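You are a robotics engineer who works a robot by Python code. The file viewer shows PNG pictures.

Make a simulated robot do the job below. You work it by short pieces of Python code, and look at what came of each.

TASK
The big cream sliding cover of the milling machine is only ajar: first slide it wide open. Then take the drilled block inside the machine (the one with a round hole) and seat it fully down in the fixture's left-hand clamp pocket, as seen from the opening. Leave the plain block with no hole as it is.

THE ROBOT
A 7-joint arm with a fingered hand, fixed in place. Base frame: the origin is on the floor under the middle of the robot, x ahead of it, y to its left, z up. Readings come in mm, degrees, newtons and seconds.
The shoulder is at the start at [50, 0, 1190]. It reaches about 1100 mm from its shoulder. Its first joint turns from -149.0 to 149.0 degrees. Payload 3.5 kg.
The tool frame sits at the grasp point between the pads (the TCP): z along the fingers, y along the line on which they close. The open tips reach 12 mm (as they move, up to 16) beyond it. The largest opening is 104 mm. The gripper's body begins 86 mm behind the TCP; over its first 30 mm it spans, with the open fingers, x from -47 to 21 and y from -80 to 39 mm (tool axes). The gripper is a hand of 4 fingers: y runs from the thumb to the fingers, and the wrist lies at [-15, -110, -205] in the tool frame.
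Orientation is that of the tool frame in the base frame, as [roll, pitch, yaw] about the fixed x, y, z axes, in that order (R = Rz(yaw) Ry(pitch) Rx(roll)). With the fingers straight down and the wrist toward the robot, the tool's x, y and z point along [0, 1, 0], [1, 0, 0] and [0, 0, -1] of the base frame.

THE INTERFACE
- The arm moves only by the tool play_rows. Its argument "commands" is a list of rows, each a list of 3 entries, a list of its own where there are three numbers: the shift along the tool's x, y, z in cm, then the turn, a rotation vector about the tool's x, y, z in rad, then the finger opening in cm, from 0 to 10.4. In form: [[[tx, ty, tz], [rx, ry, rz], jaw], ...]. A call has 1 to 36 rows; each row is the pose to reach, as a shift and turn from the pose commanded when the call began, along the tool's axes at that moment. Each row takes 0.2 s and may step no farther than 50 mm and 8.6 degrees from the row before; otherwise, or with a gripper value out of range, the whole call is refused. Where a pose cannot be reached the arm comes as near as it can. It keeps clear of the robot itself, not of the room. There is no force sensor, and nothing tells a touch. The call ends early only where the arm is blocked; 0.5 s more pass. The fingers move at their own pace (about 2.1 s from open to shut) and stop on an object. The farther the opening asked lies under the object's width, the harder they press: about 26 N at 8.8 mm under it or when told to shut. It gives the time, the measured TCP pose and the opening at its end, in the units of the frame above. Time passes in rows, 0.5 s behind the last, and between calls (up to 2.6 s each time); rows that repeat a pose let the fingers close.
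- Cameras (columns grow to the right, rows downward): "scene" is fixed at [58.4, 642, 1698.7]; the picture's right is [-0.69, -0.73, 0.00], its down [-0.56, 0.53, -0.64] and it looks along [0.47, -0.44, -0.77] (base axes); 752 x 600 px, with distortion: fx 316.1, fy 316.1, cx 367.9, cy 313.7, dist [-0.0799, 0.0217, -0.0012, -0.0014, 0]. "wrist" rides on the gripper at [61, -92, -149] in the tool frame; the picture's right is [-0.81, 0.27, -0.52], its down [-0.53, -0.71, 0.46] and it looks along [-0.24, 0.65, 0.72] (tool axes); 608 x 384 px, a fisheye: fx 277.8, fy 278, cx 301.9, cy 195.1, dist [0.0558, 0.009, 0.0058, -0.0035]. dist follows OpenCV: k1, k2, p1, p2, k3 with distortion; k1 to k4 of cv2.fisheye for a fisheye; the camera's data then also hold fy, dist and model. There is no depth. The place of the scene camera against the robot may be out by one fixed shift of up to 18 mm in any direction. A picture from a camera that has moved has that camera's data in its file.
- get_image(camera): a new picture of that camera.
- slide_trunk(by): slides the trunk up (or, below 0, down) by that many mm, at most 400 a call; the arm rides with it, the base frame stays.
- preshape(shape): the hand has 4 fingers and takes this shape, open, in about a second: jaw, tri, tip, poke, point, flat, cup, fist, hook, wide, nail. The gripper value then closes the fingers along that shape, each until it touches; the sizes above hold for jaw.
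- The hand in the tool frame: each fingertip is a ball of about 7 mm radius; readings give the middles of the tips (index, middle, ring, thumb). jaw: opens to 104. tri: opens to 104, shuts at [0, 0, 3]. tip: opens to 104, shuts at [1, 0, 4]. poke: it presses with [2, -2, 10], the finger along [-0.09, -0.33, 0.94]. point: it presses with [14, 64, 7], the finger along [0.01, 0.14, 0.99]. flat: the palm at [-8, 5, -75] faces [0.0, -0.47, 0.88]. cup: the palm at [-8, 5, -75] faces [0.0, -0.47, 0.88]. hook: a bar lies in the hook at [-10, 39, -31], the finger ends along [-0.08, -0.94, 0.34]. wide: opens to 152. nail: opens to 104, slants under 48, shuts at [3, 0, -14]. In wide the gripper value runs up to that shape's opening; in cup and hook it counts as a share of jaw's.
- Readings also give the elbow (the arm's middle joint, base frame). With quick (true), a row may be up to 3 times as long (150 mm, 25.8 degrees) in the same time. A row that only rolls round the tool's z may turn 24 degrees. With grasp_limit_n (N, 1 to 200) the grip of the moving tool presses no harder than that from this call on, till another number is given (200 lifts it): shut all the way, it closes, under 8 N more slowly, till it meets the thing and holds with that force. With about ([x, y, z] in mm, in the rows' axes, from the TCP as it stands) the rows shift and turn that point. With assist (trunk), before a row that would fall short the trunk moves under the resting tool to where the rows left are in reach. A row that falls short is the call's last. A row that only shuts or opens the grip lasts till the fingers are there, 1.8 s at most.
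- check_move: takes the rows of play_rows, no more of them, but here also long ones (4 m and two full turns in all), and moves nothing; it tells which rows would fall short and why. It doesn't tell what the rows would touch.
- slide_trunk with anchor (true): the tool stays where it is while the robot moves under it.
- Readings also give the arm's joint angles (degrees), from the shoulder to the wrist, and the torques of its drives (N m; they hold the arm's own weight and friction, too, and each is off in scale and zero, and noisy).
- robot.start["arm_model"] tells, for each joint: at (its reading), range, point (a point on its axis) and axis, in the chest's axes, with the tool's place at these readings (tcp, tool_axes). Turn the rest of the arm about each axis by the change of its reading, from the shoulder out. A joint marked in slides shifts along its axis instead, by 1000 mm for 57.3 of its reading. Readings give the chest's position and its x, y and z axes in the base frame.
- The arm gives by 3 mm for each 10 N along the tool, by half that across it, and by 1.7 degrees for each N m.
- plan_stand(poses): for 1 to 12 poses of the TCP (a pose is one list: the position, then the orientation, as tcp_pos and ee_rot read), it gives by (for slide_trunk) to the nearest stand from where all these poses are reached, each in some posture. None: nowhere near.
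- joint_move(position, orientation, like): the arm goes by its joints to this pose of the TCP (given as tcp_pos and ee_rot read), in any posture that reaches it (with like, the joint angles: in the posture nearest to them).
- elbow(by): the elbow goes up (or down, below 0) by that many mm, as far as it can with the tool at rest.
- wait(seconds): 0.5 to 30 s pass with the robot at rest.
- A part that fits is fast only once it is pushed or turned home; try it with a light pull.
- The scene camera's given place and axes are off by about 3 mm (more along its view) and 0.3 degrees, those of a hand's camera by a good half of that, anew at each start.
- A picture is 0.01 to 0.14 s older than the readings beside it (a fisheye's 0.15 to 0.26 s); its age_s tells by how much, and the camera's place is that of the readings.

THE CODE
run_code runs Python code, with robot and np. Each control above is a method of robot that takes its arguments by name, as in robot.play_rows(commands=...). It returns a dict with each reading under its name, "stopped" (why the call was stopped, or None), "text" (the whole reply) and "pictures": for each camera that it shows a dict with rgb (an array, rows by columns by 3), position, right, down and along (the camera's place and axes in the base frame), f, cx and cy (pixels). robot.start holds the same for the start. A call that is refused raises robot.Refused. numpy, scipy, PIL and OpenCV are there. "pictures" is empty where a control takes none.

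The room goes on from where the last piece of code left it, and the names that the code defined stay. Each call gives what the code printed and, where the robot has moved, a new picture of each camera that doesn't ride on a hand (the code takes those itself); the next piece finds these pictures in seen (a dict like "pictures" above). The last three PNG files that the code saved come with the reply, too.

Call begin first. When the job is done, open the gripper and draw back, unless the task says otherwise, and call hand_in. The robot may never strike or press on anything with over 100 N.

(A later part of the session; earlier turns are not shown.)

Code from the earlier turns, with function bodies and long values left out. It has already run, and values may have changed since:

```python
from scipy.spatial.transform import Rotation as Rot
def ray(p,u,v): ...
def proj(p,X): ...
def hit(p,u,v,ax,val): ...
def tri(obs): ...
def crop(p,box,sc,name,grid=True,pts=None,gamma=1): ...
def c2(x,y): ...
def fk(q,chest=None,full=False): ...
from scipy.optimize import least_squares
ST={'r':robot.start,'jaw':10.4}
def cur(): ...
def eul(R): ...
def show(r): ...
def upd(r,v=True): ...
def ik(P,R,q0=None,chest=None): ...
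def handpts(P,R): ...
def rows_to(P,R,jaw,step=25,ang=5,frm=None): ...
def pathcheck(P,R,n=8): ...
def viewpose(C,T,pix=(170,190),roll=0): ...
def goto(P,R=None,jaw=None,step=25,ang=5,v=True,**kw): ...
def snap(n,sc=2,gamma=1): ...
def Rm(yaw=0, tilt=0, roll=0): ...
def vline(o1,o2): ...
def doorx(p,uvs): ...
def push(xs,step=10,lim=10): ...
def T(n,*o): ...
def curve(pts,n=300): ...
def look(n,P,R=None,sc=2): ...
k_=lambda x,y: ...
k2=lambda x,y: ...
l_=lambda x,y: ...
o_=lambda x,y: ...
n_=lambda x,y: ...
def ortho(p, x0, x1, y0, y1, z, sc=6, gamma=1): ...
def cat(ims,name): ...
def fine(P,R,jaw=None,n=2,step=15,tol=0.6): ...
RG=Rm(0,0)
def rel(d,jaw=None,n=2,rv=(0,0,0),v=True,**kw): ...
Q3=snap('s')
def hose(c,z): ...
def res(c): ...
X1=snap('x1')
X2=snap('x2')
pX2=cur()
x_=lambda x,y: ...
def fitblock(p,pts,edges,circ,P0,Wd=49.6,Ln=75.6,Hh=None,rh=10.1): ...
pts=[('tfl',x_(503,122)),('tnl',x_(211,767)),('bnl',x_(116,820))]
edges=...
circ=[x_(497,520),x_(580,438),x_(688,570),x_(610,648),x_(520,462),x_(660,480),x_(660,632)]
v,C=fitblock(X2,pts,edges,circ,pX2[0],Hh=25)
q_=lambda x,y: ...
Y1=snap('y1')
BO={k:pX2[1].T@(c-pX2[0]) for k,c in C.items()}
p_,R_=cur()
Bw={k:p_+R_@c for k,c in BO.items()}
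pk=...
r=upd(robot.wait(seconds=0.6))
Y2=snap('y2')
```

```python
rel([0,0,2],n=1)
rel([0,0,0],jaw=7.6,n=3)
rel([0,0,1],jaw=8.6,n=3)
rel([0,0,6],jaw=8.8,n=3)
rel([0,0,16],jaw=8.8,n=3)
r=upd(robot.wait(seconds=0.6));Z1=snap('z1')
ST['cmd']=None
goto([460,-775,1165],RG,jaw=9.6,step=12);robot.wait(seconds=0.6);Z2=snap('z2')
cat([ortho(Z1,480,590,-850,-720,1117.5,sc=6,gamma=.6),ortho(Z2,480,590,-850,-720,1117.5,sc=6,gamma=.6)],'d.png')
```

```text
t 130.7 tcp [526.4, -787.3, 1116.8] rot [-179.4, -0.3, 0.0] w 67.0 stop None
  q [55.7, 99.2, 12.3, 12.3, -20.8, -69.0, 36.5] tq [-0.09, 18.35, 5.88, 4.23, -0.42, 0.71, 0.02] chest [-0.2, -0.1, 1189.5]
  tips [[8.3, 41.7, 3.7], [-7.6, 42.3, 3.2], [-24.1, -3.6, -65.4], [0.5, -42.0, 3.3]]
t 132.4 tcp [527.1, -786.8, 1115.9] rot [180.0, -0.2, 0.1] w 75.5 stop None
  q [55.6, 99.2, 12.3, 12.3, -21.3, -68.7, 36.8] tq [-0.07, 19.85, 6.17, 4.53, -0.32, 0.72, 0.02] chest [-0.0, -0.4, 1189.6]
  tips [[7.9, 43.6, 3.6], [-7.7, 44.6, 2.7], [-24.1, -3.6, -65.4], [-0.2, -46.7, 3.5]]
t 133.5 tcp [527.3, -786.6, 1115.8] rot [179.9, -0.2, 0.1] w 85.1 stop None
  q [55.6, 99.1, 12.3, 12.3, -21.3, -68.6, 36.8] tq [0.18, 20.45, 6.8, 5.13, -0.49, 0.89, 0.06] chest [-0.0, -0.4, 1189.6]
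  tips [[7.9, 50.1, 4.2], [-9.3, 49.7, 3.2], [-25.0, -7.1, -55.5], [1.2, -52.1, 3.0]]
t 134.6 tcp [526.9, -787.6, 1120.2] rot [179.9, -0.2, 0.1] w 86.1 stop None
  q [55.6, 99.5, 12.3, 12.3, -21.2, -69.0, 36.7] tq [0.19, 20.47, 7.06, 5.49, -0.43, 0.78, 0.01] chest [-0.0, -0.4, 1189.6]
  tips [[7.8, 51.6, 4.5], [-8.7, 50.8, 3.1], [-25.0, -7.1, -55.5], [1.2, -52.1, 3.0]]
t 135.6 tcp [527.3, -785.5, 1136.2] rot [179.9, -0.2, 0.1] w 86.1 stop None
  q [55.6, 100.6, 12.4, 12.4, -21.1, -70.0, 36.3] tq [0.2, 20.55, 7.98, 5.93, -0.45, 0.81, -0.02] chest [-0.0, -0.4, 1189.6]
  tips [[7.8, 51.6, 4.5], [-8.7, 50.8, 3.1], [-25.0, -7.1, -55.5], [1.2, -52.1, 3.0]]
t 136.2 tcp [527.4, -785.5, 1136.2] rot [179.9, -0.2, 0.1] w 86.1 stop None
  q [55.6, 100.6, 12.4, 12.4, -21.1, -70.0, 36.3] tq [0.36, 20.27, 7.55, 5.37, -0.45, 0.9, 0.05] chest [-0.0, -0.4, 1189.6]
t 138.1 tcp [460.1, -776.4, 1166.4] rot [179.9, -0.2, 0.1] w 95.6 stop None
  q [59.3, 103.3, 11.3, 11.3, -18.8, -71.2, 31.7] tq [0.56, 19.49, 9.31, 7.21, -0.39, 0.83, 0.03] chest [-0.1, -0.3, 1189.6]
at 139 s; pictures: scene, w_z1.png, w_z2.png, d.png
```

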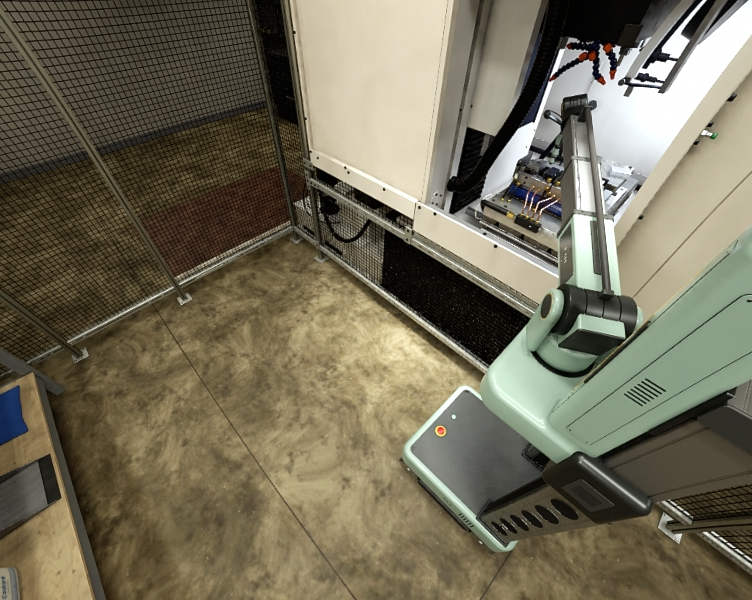

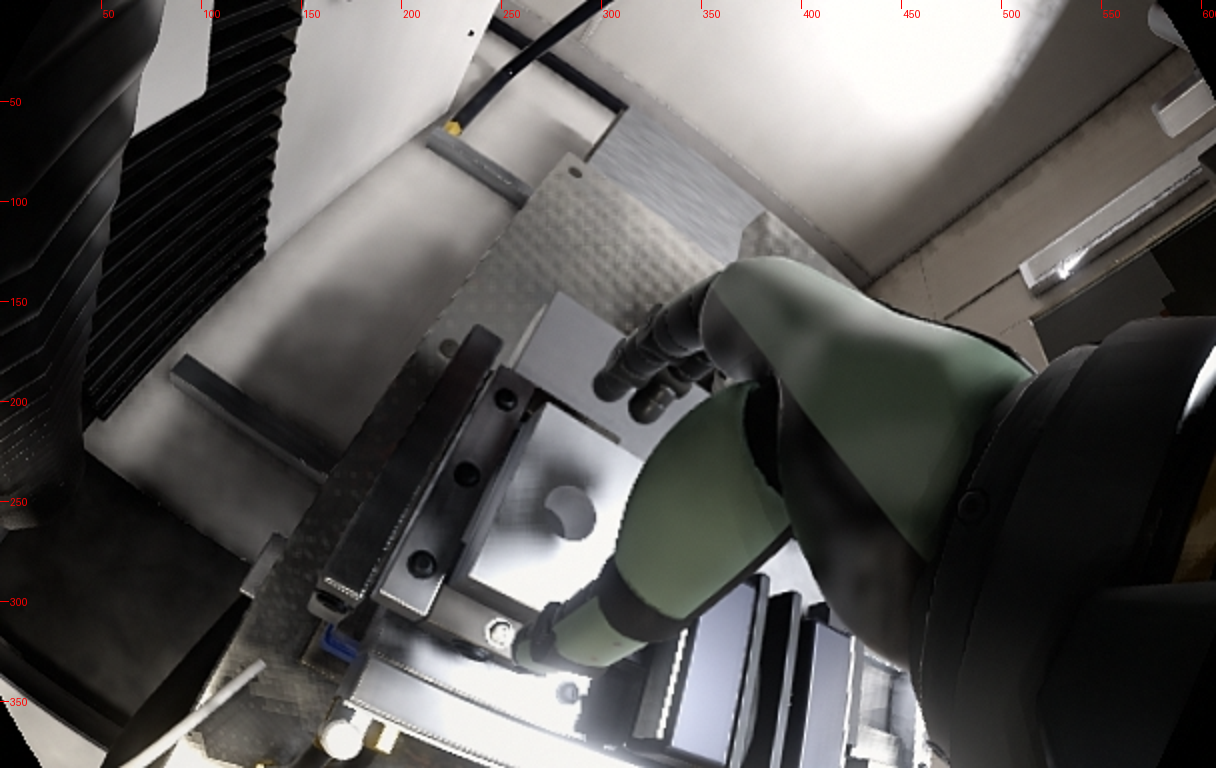

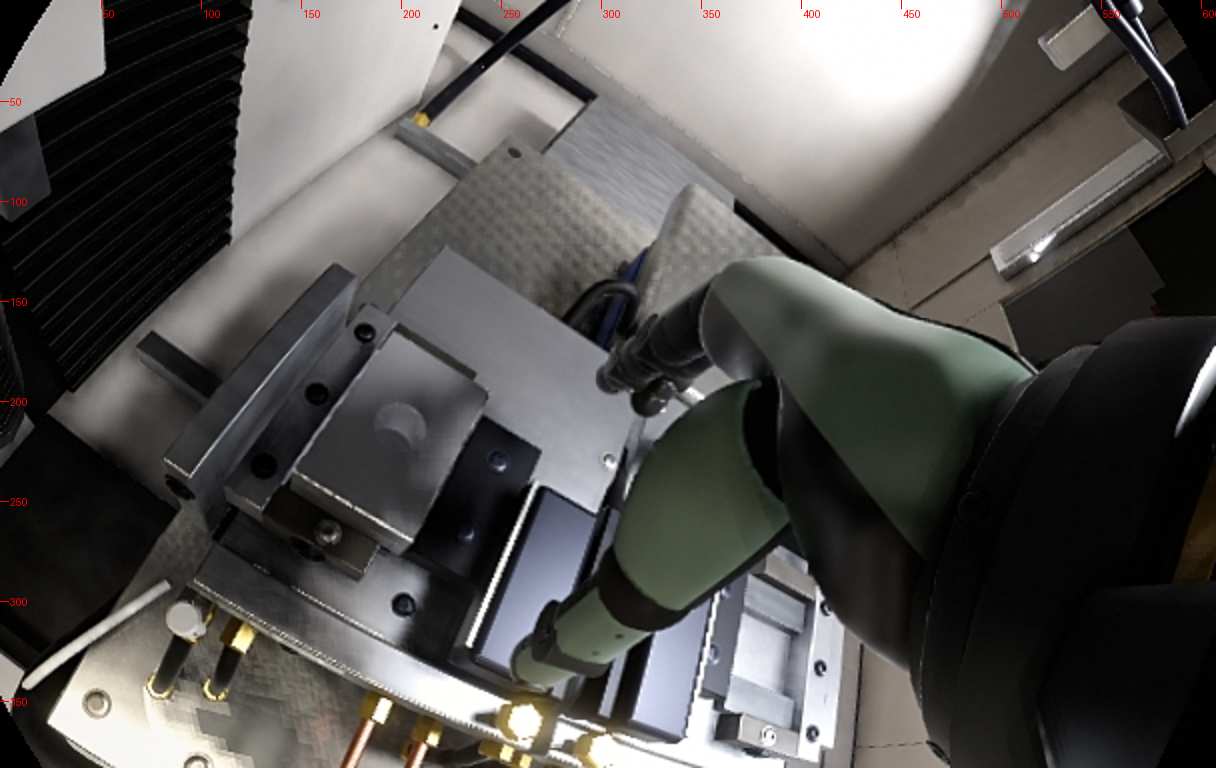

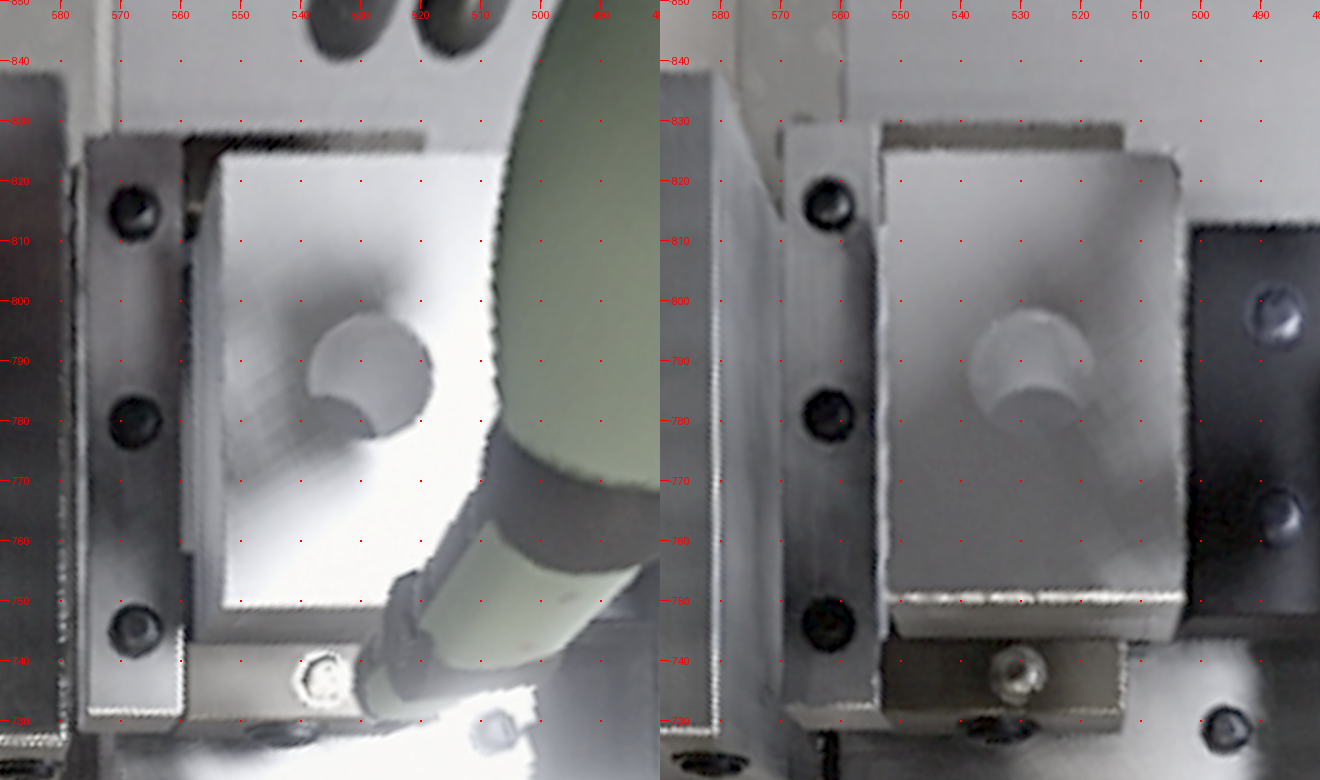

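```python
ST['cmd']=None
Z3=look('z3',[380,-740,1180],RG)
ST['cmd']=None
Z4=look('z4',[270,-730,1200],RG)
cat([ortho(Z3,480,590,-850,-720,1117.5,sc=6,gamma=.6),ortho(Z4,480,590,-850,-720,1117.5,sc=6,gamma=.6)],'d.png')
crop(Z3,(60,80,240,250),6,'c.png',gamma=0.7)
```

```text
t 140.1 tcp [379.1, -740.9, 1182.9] rot [-179.7, 0.1, 0.0] w 95.6 stop None
  q [63.4, 105.8, 9.5, 9.5, -16.4, -72.9, 26.7] tq [0.59, 17.81, 11.04, 8.39, -0.32, 0.86, 0.02] chest [-0.2, -0.3, 1189.6]
t 142.2 tcp [272.1, -729.9, 1197.5] rot [179.8, -0.2, 0.0] w 95.6 stop None
  q [71.3, 108.1, 8.1, 8.1, -11.7, -72.6, 18.5] tq [0.36, 16.58, 12.71, 9.42, -0.35, 0.92, 0.03] chest [-0.3, -0.3, 1189.6]
at 143 s; pictures: scene, w_z4.png, d.png, c.png
```

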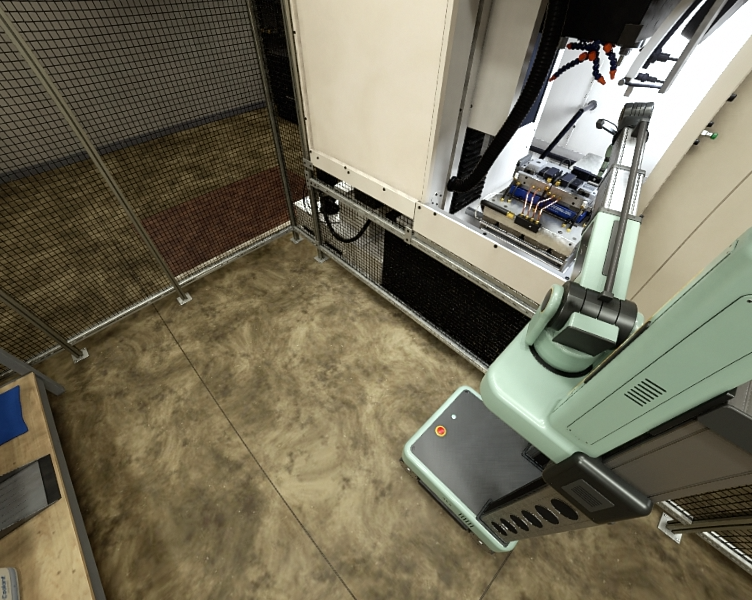

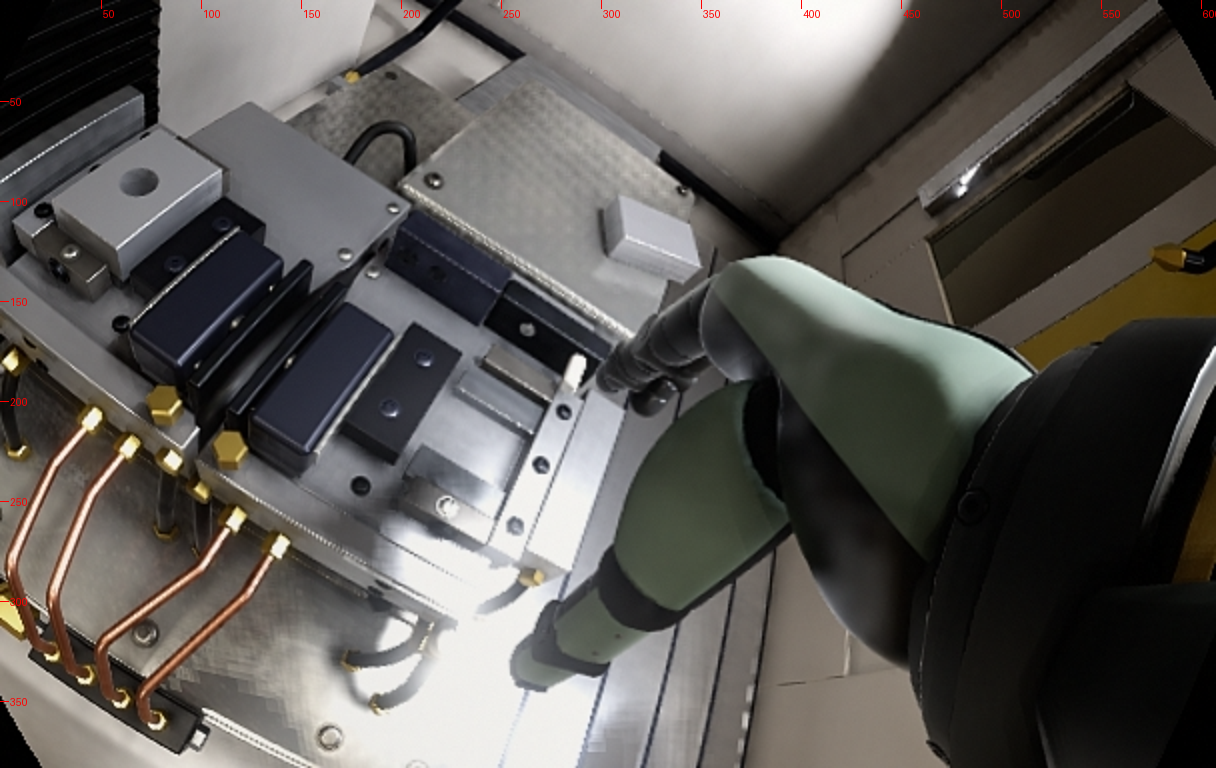

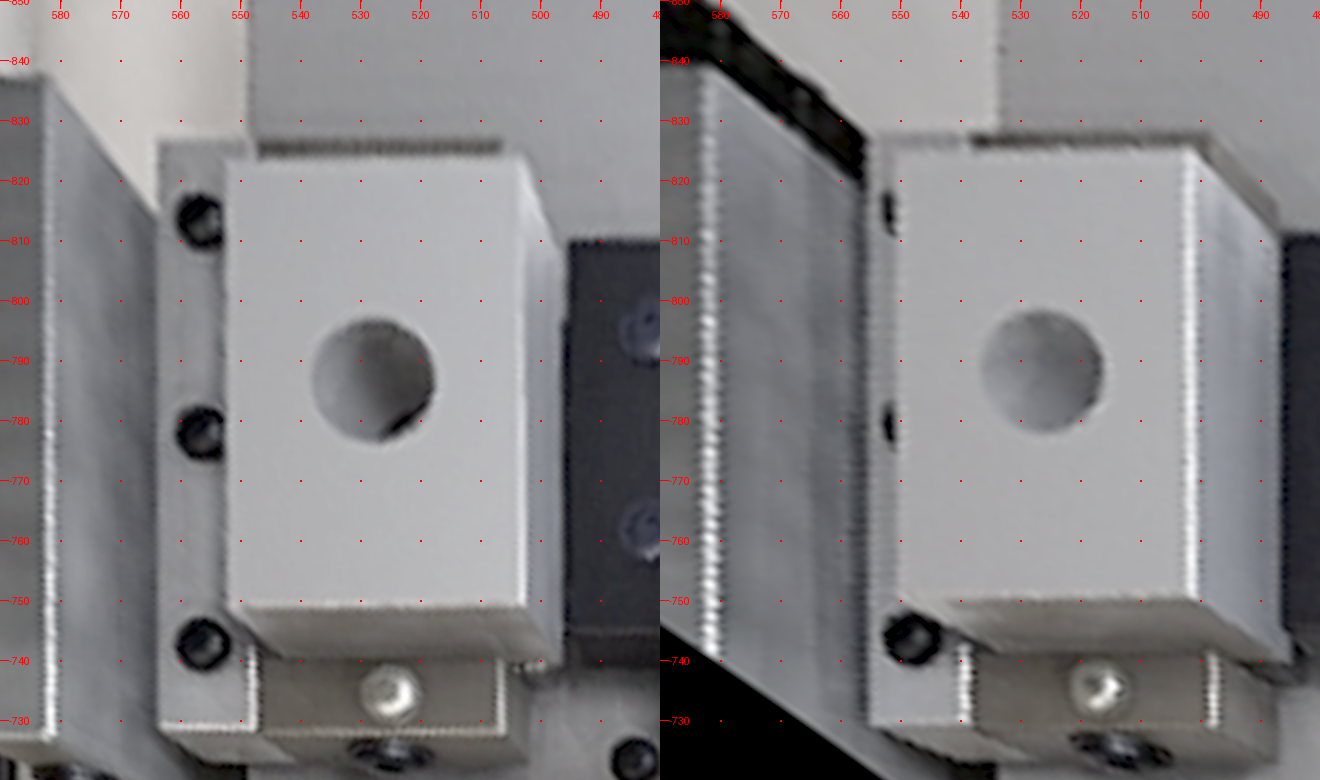

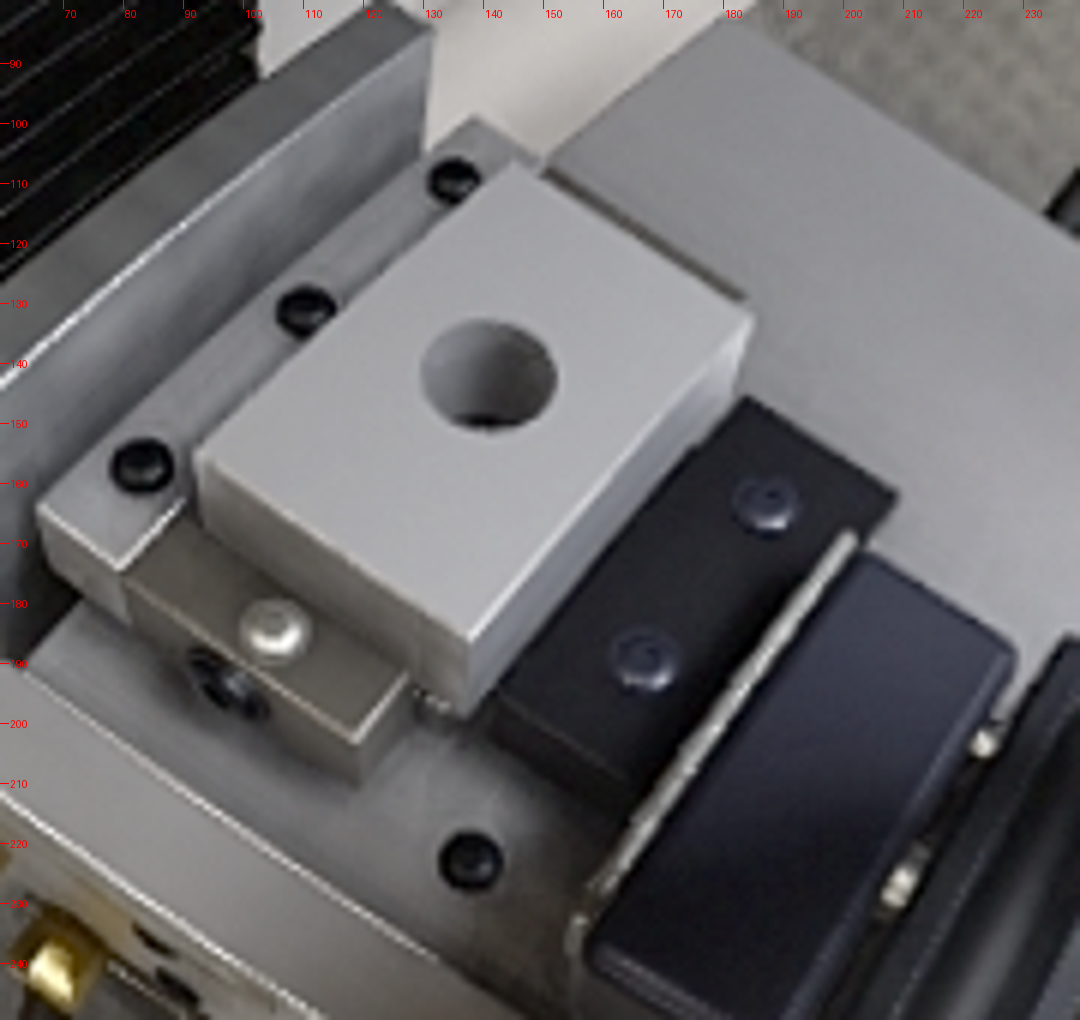

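```python
ST['cmd']=None
goto([400,-600,1280],RG,jaw=10.4,step=20)
ST['cmd']=None
print(robot.check_move(commands=rows_to(np.array([500,-280,1260]),RG,10.4))['text'])
goto([500,-280,1260],RG,jaw=10.4,step=20)
upd(robot.wait(seconds=1.0));snap('end');
```

```text
t 145.4 tcp [400.8, -600.7, 1280.5] rot [179.6, 0.1, 0.0] w 101.9 stop None
  q [55.5, 116.5, 7.5, 7.5, -20.3, -84.7, 30.6] tq [-0.01, 15.17, 18.82, 14.55, -0.35, 0.84, 0.06] chest [-0.2, -0.0, 1189.6]
every row is in reach
fingertips at the last pose, as now bent (base frame): [[508.0, -339.0, 1259.0], [491.0, -339.0, 1258.0], [475.0, -274.0, 1318.0], [501.0, -220.0, 1260.0]]
t 149.8 tcp [501.2, -281.5, 1262.0] rot [-179.7, 0.0, 0.0] w 101.9 stop None
  q [21.6, 120.9, 4.2, 4.2, -34.8, -102.9, 54.9] tq [0.68, 11.0, 21.28, 16.45, -0.59, 0.81, 0.02] chest [-0.3, 1.5, 1189.9]
t 150.8 tcp [499.2, -282.1, 1262.5] rot [-179.7, 0.0, 0.0] w 101.9 stop None
  q [21.7, 120.8, 4.2, 4.2, -34.8, -102.8, 54.9] tq [0.3, 11.61, 21.33, 15.69, -0.64, 0.68, 0.04] chest [-0.3, 1.5, 1189.9]
at 151 s; pictures: scene, w_end.png
```

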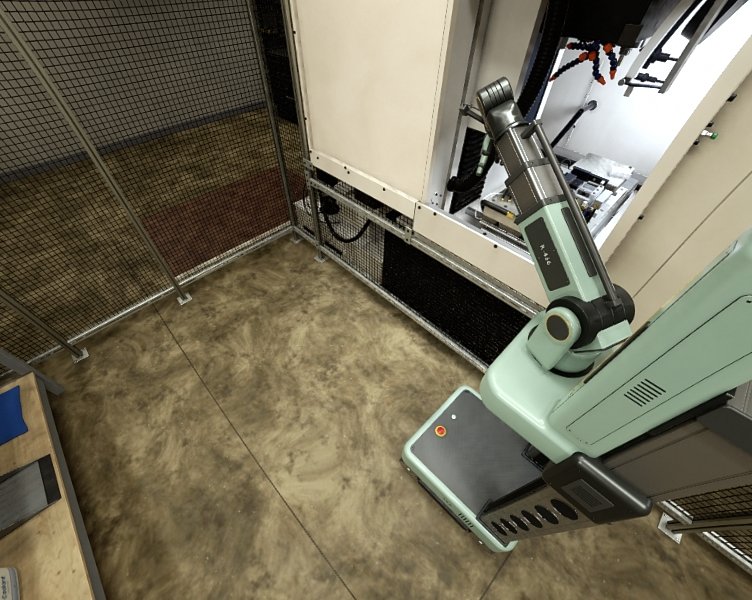

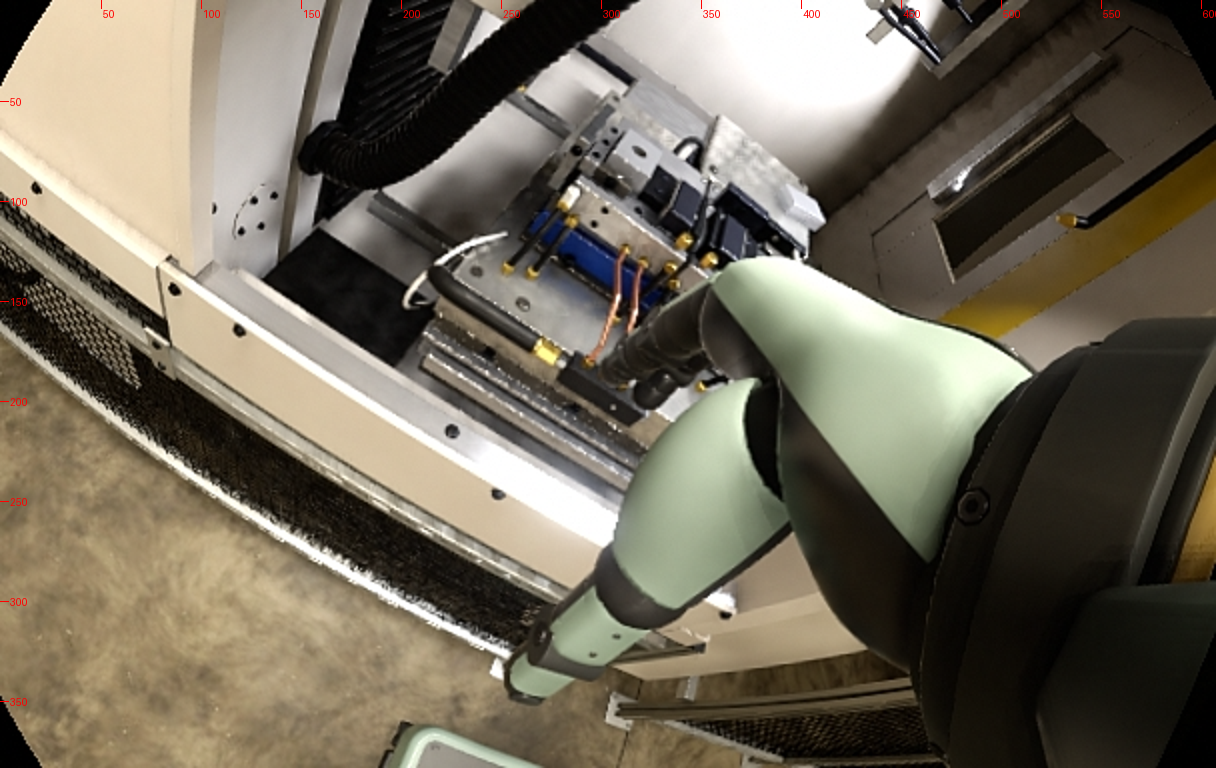

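Request:
hand_in()

```text
Handed in.
```

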